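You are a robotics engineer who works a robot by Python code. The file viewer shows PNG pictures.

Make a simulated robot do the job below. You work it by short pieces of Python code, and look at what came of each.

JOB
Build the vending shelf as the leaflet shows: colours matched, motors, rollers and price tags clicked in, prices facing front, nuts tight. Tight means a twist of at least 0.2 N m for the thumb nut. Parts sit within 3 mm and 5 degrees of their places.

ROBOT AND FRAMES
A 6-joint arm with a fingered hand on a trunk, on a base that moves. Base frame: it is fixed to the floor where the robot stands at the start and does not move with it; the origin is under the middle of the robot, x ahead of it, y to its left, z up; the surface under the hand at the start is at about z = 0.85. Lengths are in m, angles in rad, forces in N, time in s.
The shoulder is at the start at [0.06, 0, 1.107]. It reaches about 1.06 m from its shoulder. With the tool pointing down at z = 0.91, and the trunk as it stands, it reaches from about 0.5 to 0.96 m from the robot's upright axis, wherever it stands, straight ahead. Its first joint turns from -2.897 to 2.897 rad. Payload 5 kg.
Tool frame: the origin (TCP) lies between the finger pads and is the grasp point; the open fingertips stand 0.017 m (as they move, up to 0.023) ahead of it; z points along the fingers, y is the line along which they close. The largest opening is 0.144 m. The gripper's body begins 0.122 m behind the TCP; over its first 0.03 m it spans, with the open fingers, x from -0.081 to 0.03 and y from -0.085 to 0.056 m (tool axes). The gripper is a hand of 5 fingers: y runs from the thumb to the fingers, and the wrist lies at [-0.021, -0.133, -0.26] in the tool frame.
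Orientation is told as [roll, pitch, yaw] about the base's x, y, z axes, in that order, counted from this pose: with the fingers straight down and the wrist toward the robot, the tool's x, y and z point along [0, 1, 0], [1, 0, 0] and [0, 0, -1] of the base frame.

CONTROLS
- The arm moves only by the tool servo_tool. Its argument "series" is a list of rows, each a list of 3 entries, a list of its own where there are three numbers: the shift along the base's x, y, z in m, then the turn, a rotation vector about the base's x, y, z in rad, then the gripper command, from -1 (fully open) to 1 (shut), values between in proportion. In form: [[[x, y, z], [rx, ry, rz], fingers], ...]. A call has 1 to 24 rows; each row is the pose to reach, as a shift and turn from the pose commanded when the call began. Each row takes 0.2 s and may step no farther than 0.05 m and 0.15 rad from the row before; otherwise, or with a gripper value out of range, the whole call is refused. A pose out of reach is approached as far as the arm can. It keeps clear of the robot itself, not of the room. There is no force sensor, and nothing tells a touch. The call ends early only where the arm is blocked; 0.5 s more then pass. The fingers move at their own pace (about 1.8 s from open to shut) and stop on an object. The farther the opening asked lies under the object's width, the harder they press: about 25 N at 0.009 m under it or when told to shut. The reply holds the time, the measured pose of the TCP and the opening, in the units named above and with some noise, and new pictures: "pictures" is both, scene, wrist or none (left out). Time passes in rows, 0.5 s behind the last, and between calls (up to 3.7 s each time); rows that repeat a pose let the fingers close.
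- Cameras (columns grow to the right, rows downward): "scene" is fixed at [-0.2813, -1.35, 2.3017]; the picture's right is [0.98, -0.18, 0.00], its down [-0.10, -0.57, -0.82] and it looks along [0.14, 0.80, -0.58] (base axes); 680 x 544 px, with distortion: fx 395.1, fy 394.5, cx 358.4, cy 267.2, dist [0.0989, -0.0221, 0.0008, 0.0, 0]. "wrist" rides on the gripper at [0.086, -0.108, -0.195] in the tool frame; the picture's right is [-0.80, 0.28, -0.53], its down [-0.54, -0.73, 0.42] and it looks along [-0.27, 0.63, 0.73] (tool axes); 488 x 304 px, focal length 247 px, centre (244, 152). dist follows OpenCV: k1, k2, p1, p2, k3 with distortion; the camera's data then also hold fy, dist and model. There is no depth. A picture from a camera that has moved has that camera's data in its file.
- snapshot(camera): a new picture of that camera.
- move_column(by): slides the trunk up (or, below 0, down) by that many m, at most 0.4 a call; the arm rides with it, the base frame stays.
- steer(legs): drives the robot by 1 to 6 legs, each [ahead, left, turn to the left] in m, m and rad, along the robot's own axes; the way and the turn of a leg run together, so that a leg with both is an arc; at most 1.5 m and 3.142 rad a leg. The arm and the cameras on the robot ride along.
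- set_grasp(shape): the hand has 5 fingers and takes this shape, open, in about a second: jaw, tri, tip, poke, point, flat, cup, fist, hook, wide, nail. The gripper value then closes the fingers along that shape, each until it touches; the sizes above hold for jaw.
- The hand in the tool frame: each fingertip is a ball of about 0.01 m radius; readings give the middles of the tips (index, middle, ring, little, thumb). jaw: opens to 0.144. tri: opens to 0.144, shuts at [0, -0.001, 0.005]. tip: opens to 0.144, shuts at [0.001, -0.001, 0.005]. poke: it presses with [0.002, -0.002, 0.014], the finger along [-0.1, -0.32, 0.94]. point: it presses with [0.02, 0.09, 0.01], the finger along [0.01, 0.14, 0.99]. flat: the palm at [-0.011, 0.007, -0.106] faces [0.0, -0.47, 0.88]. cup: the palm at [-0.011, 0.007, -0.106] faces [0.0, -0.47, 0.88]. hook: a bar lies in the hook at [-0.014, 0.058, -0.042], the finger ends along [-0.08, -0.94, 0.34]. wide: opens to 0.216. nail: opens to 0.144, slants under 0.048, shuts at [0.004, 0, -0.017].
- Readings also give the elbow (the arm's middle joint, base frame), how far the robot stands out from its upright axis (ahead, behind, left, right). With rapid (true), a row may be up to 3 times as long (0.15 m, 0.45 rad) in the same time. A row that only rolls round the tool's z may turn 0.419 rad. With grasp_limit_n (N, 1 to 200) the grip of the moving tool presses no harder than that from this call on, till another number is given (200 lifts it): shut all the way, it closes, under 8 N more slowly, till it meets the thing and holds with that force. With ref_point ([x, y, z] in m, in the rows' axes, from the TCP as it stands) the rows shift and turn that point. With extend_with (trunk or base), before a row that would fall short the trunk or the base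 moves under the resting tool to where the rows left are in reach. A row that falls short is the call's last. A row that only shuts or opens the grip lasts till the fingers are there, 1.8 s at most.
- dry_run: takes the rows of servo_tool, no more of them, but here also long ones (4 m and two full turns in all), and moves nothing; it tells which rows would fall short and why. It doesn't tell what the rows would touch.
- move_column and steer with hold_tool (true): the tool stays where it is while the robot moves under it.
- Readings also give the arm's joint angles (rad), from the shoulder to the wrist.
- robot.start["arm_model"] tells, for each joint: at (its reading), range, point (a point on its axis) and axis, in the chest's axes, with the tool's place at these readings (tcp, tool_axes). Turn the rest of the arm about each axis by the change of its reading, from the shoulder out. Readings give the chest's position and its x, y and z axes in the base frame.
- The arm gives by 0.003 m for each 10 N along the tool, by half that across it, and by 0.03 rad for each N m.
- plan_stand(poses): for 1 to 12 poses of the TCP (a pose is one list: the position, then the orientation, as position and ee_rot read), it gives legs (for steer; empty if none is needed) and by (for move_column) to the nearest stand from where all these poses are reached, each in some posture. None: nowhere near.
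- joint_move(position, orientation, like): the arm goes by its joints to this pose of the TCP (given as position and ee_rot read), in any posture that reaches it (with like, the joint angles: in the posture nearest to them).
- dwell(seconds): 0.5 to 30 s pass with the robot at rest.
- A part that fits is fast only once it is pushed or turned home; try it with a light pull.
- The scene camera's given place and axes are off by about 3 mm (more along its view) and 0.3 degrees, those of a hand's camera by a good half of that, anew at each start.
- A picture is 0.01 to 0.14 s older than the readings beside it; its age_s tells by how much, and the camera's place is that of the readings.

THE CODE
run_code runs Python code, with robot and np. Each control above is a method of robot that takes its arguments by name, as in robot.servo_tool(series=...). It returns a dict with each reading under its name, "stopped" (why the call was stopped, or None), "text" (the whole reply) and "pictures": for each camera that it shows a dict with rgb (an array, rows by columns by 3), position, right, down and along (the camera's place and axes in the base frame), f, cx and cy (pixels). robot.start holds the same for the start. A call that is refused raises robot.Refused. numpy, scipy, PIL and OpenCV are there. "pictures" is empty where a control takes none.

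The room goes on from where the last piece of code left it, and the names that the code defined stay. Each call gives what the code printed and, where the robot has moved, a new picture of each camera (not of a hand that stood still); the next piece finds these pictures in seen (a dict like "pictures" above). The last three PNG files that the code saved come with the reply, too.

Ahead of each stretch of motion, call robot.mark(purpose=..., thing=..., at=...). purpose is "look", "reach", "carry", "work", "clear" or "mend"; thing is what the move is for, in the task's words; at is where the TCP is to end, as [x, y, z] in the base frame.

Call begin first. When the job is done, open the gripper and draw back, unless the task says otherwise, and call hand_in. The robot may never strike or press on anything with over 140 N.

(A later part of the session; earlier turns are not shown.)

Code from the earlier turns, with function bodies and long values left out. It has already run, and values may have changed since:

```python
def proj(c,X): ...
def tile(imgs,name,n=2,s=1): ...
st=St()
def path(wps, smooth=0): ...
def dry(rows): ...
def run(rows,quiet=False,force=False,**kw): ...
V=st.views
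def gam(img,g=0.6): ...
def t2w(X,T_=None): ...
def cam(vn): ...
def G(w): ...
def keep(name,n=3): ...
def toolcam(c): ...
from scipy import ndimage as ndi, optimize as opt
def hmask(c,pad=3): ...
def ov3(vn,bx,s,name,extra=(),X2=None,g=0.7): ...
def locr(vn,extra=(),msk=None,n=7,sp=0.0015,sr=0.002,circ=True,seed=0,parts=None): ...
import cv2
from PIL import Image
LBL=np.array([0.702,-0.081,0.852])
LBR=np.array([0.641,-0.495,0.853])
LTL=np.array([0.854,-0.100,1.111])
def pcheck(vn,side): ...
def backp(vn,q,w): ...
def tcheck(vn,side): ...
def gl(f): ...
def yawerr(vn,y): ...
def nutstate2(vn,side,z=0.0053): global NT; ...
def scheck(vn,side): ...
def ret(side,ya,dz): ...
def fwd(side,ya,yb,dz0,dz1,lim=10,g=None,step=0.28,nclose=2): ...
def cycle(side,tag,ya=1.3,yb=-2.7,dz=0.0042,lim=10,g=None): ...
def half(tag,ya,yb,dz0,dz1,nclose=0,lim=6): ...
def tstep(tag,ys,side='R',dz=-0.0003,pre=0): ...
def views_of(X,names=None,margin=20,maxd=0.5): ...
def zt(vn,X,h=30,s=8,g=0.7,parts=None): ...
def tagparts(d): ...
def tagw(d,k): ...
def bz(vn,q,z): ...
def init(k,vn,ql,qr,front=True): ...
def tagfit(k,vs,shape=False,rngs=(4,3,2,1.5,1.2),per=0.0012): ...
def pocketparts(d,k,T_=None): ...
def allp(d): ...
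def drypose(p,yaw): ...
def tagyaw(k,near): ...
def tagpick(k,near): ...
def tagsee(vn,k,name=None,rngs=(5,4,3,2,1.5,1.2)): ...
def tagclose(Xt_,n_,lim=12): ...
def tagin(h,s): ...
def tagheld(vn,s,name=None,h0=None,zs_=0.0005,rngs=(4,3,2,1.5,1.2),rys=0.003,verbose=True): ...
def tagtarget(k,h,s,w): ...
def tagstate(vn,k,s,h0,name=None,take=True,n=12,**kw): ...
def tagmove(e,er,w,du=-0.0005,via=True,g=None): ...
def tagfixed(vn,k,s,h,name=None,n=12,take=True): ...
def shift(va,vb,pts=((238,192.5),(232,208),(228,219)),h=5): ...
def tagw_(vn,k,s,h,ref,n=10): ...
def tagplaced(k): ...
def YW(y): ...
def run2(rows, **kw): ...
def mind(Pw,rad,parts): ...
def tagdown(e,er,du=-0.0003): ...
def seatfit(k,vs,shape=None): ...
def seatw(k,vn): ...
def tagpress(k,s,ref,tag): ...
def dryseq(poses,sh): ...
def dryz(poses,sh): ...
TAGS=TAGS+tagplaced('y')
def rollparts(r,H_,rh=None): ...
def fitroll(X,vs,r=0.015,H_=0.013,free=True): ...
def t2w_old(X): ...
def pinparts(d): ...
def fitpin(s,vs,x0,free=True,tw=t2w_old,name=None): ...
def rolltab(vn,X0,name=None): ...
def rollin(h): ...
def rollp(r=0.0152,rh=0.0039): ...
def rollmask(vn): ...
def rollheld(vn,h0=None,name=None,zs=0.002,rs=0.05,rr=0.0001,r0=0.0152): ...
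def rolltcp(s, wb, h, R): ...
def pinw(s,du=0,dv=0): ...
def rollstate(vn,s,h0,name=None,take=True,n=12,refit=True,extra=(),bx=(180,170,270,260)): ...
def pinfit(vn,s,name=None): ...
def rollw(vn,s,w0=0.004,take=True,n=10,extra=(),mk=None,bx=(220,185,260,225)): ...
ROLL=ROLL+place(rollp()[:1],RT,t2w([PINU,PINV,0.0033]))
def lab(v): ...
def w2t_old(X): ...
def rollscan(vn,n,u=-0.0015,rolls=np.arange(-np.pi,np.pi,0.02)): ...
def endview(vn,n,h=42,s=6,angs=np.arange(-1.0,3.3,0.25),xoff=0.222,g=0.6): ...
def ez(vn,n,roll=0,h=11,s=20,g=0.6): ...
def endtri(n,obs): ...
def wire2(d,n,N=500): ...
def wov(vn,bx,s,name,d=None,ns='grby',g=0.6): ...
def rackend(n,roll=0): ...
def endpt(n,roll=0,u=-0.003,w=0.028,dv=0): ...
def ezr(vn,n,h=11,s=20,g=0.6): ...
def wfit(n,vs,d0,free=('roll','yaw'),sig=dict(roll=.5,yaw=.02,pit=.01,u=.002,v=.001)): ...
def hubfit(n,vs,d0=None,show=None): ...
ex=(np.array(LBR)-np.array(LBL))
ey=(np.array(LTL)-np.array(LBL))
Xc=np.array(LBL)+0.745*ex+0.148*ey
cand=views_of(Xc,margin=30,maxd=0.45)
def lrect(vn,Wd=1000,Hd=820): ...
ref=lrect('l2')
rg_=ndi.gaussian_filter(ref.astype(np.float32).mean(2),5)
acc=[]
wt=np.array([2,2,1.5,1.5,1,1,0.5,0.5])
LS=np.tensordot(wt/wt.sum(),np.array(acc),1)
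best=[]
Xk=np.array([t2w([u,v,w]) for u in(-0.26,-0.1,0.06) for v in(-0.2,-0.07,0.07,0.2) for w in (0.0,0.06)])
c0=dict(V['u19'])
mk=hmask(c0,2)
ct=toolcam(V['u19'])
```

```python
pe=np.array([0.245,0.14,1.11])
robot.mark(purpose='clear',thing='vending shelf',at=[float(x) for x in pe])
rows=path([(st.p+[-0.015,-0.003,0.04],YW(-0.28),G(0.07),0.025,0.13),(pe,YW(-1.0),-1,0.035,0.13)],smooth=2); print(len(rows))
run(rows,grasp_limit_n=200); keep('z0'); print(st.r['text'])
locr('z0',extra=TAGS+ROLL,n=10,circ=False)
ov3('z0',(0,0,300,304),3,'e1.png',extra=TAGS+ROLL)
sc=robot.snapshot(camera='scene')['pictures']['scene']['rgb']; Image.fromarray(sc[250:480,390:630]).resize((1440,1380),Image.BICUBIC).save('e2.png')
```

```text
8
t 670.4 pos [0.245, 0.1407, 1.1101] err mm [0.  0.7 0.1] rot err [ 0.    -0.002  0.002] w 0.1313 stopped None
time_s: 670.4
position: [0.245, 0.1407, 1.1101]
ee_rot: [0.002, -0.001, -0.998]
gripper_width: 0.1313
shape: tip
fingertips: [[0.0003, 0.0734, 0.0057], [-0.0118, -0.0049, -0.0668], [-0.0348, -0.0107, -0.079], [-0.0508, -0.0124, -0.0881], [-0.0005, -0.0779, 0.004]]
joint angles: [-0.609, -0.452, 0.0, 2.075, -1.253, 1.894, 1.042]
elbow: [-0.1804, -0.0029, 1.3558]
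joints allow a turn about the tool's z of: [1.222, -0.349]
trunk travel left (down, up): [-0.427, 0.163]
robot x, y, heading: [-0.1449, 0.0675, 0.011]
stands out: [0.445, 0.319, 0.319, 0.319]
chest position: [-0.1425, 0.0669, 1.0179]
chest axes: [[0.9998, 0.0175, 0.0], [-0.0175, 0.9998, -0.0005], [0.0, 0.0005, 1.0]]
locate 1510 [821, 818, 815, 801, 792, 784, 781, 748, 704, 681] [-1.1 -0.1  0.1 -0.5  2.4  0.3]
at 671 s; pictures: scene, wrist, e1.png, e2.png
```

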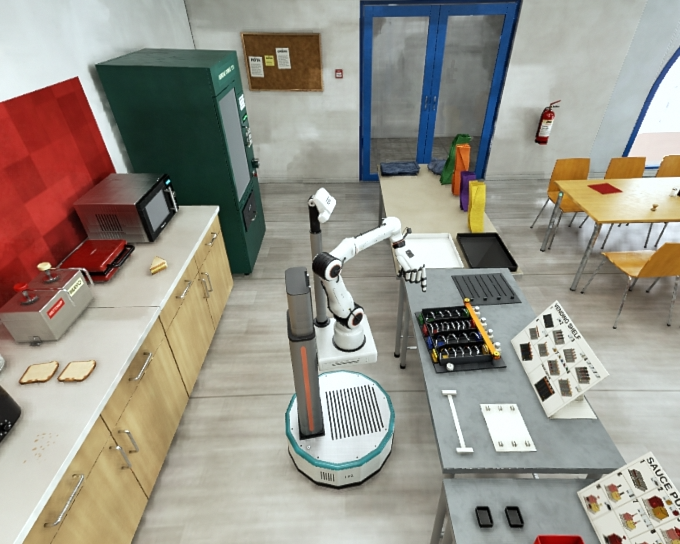

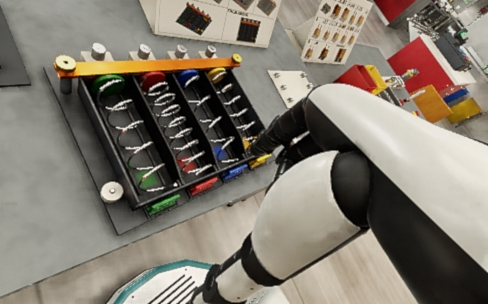

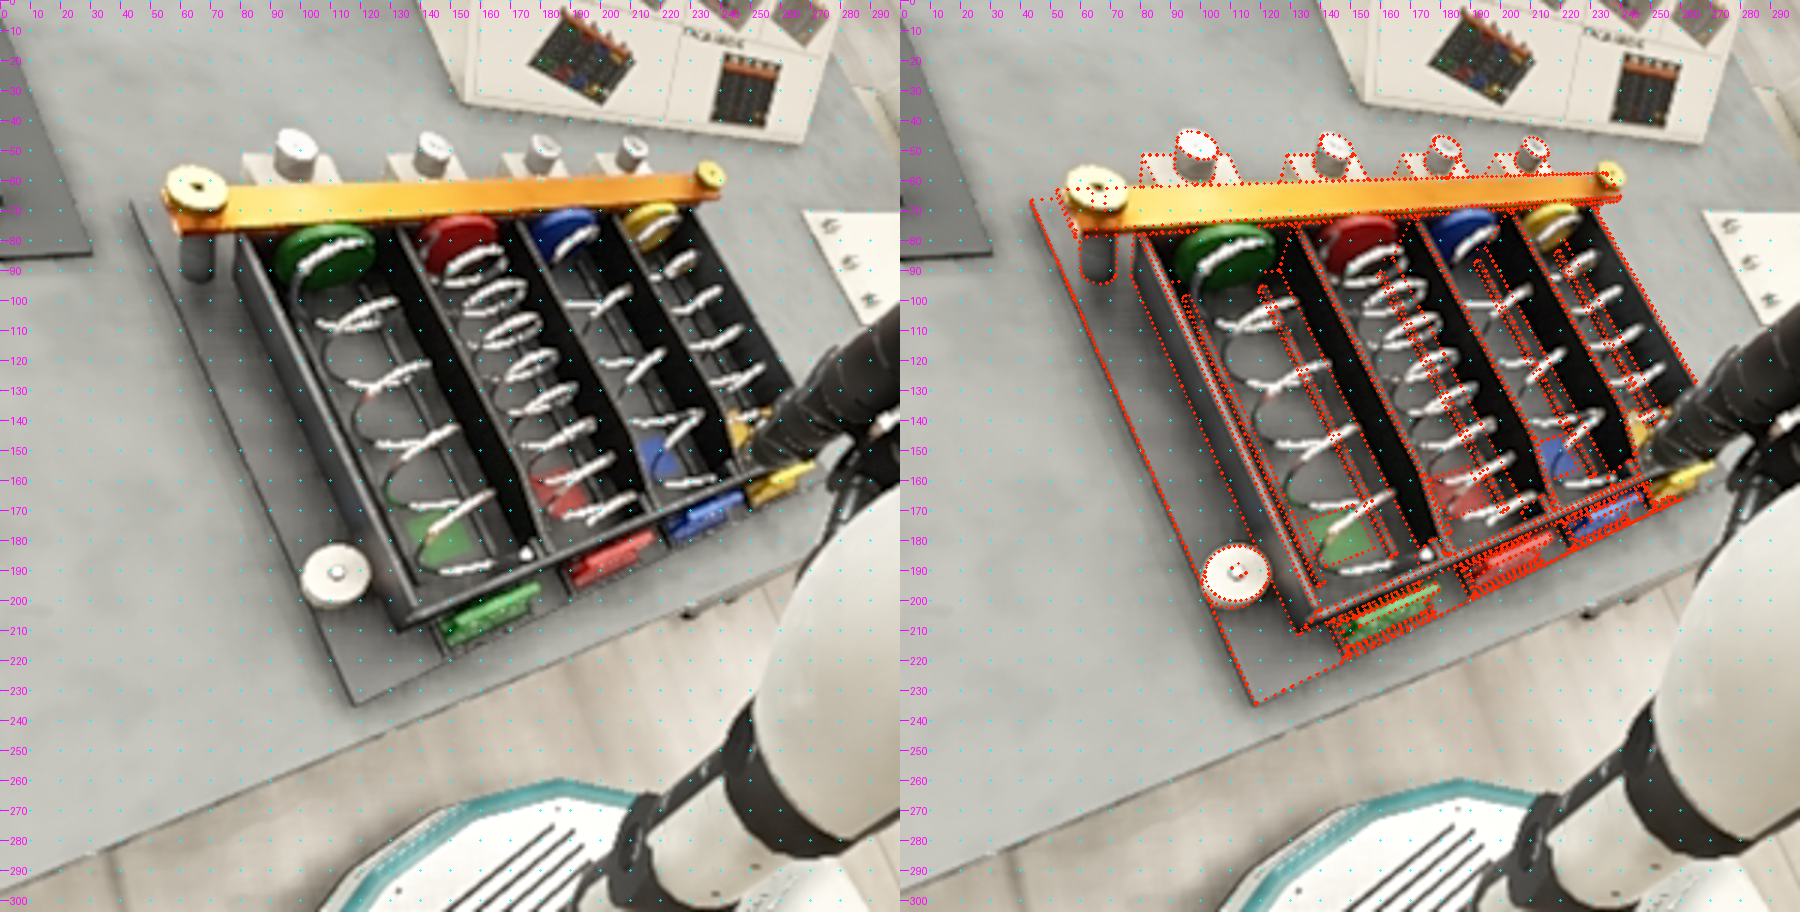

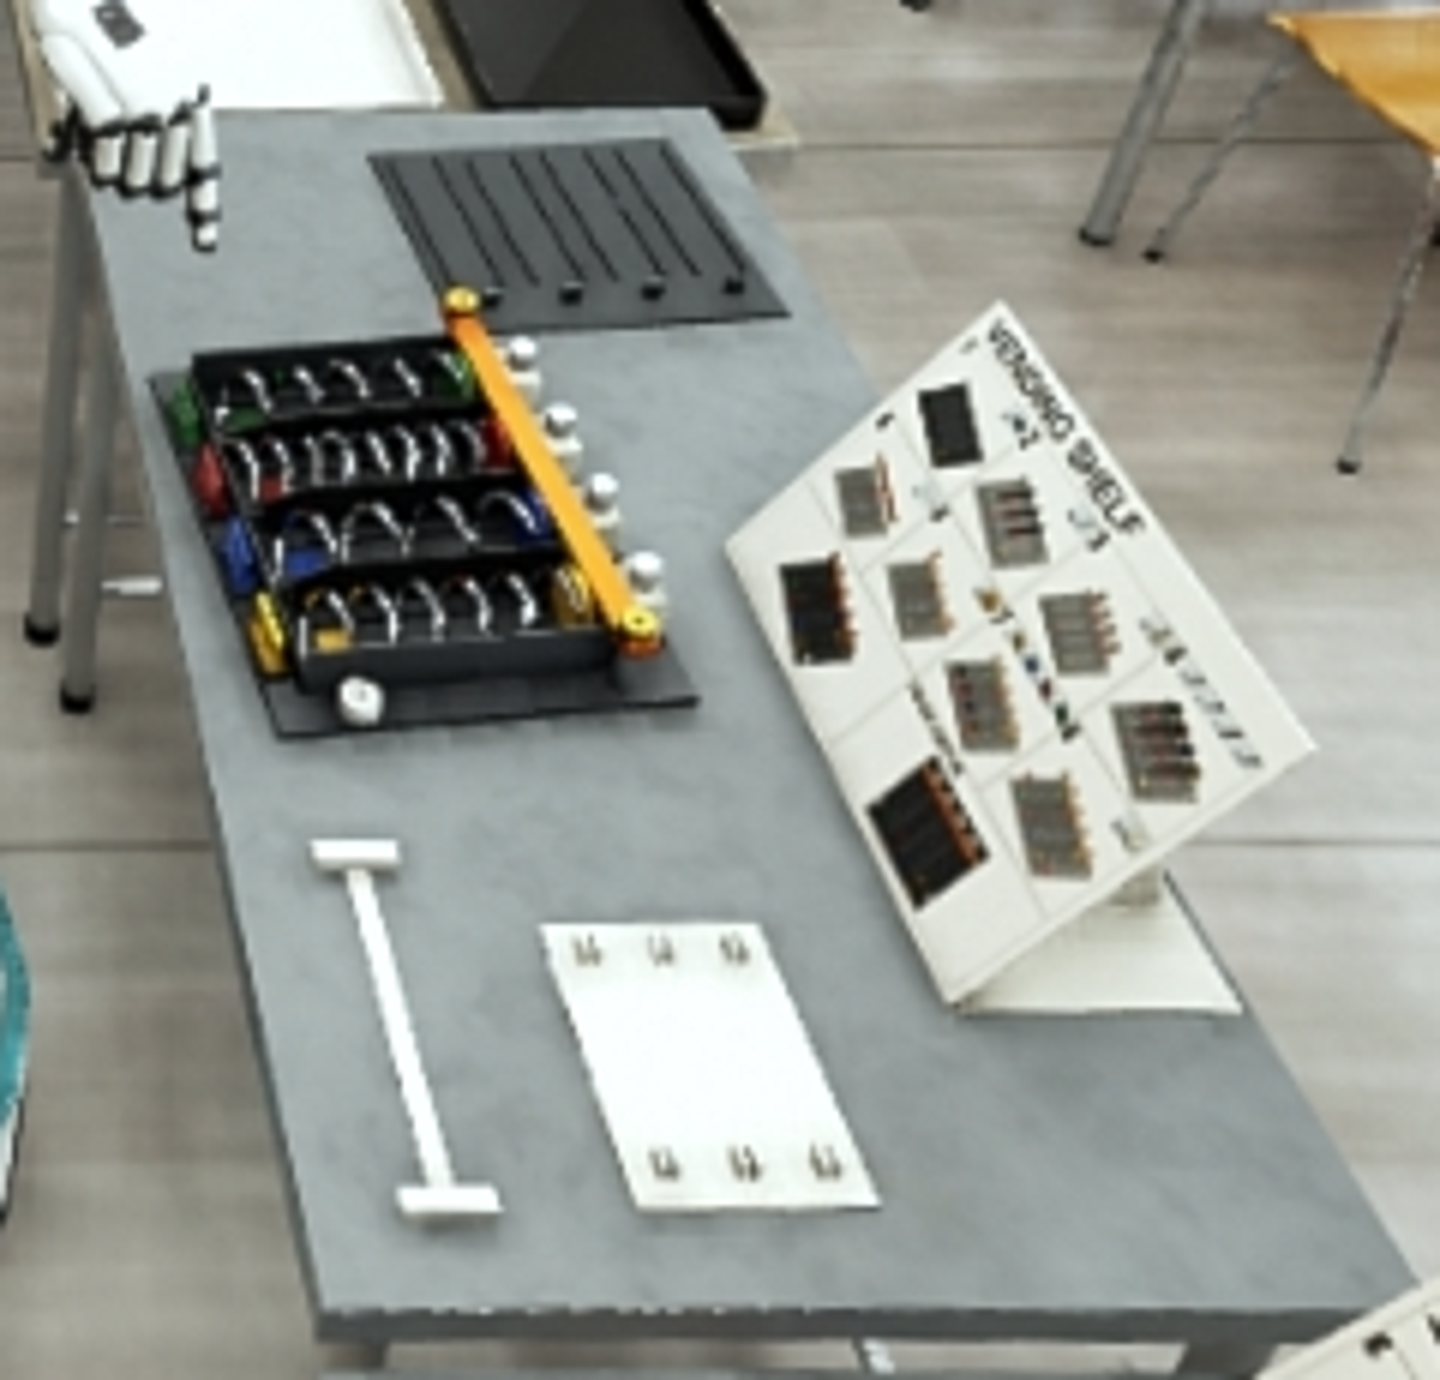

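```python
ims=[]
for n in 'grby': hubfit(n,['z0'],show=ims)
tile(ims,'e1.png',4)
s0=robot.start['pictures']['scene']['rgb']; df=np.abs(ndi.gaussian_filter(s0.astype(float),(1,1,0))-ndi.gaussian_filter(sc.astype(float),(1,1,0))).max(2)
tile([s0,sc,np.repeat(np.clip(df*4,0,255).astype(np.uint8)[...,None],3,2)],'e2.png',2)
```

```text
g ['z0'] n [44] med res 0.16 gu=-2.8(0.3) gv=-0.3(0.4) gw=28.0(0.3)
r ['z0'] n [37] med res 0.45 ru=-1.4(0.5) rv=-0.7(0.4) rw=28.0(0.3)
b ['z0'] n [27] med res 0.23 bu=-3.2(0.5) bv=-0.7(0.5) bw=28.1(0.3)
y ['z0'] n [26] med res 0.17 yu=-3.1(0.5) yv=-0.6(0.6) yw=28.0(0.3)
at 671 s; pictures: e1.png, e2.png
```

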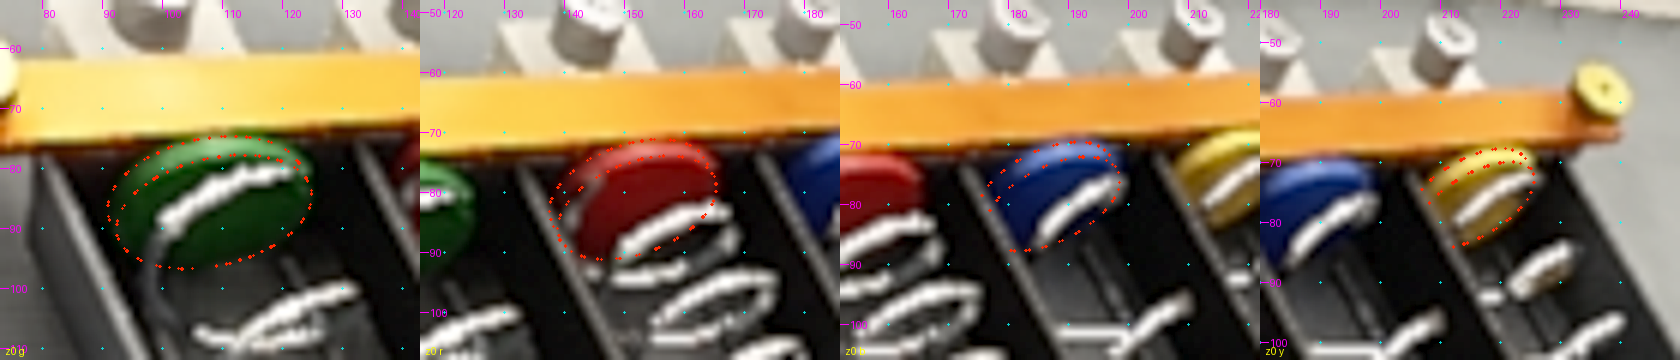

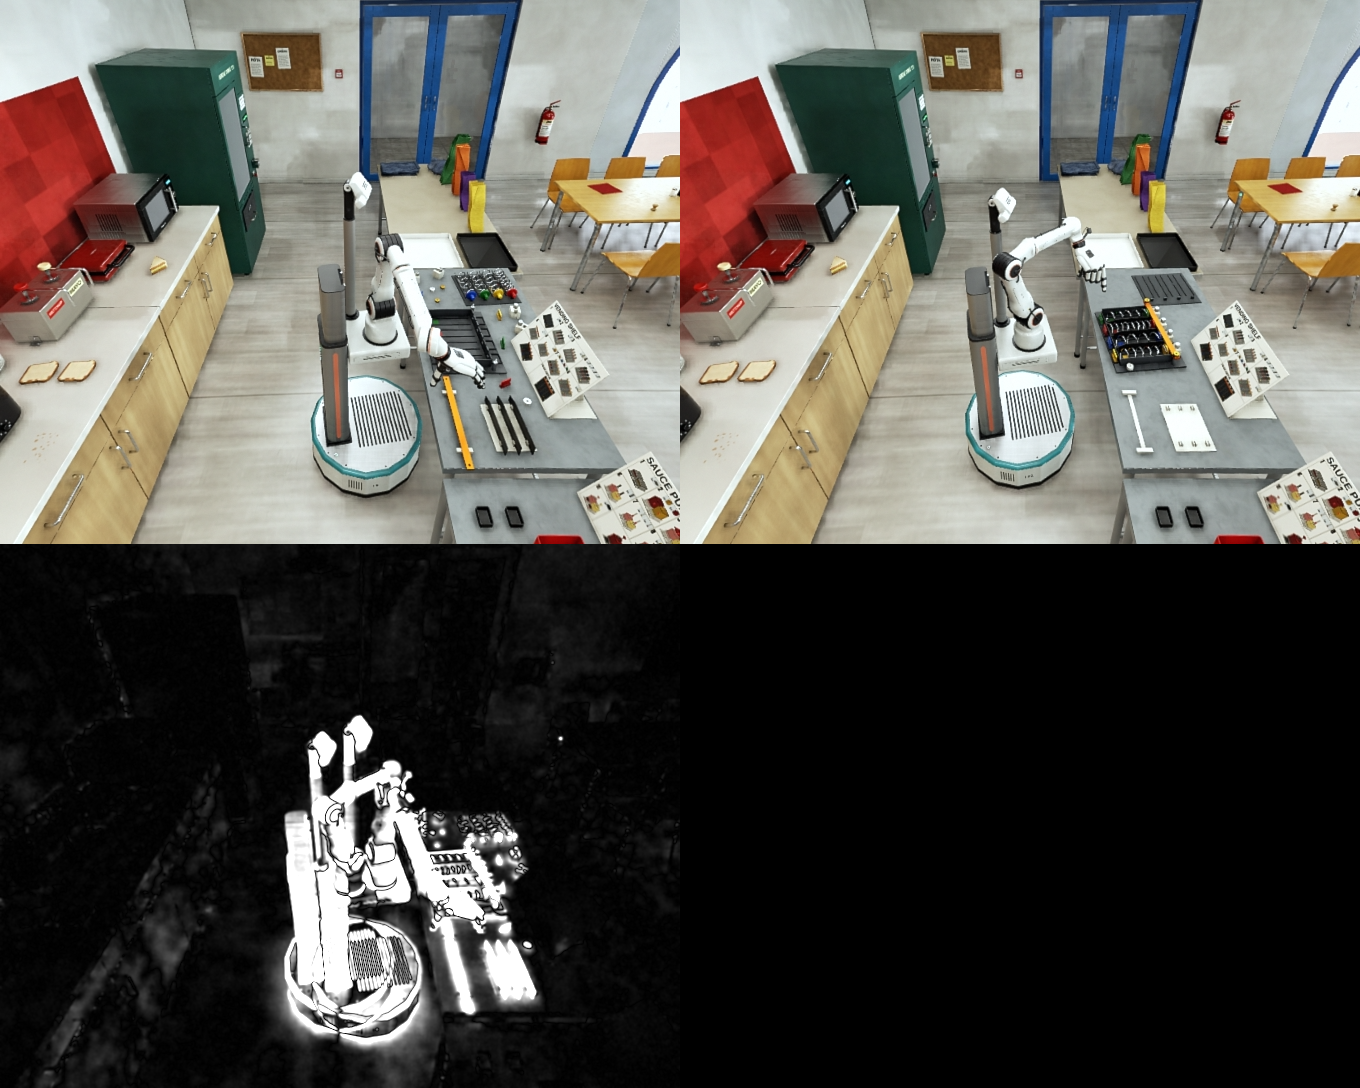

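Request:
hand_in()

```text
Handed in.
```

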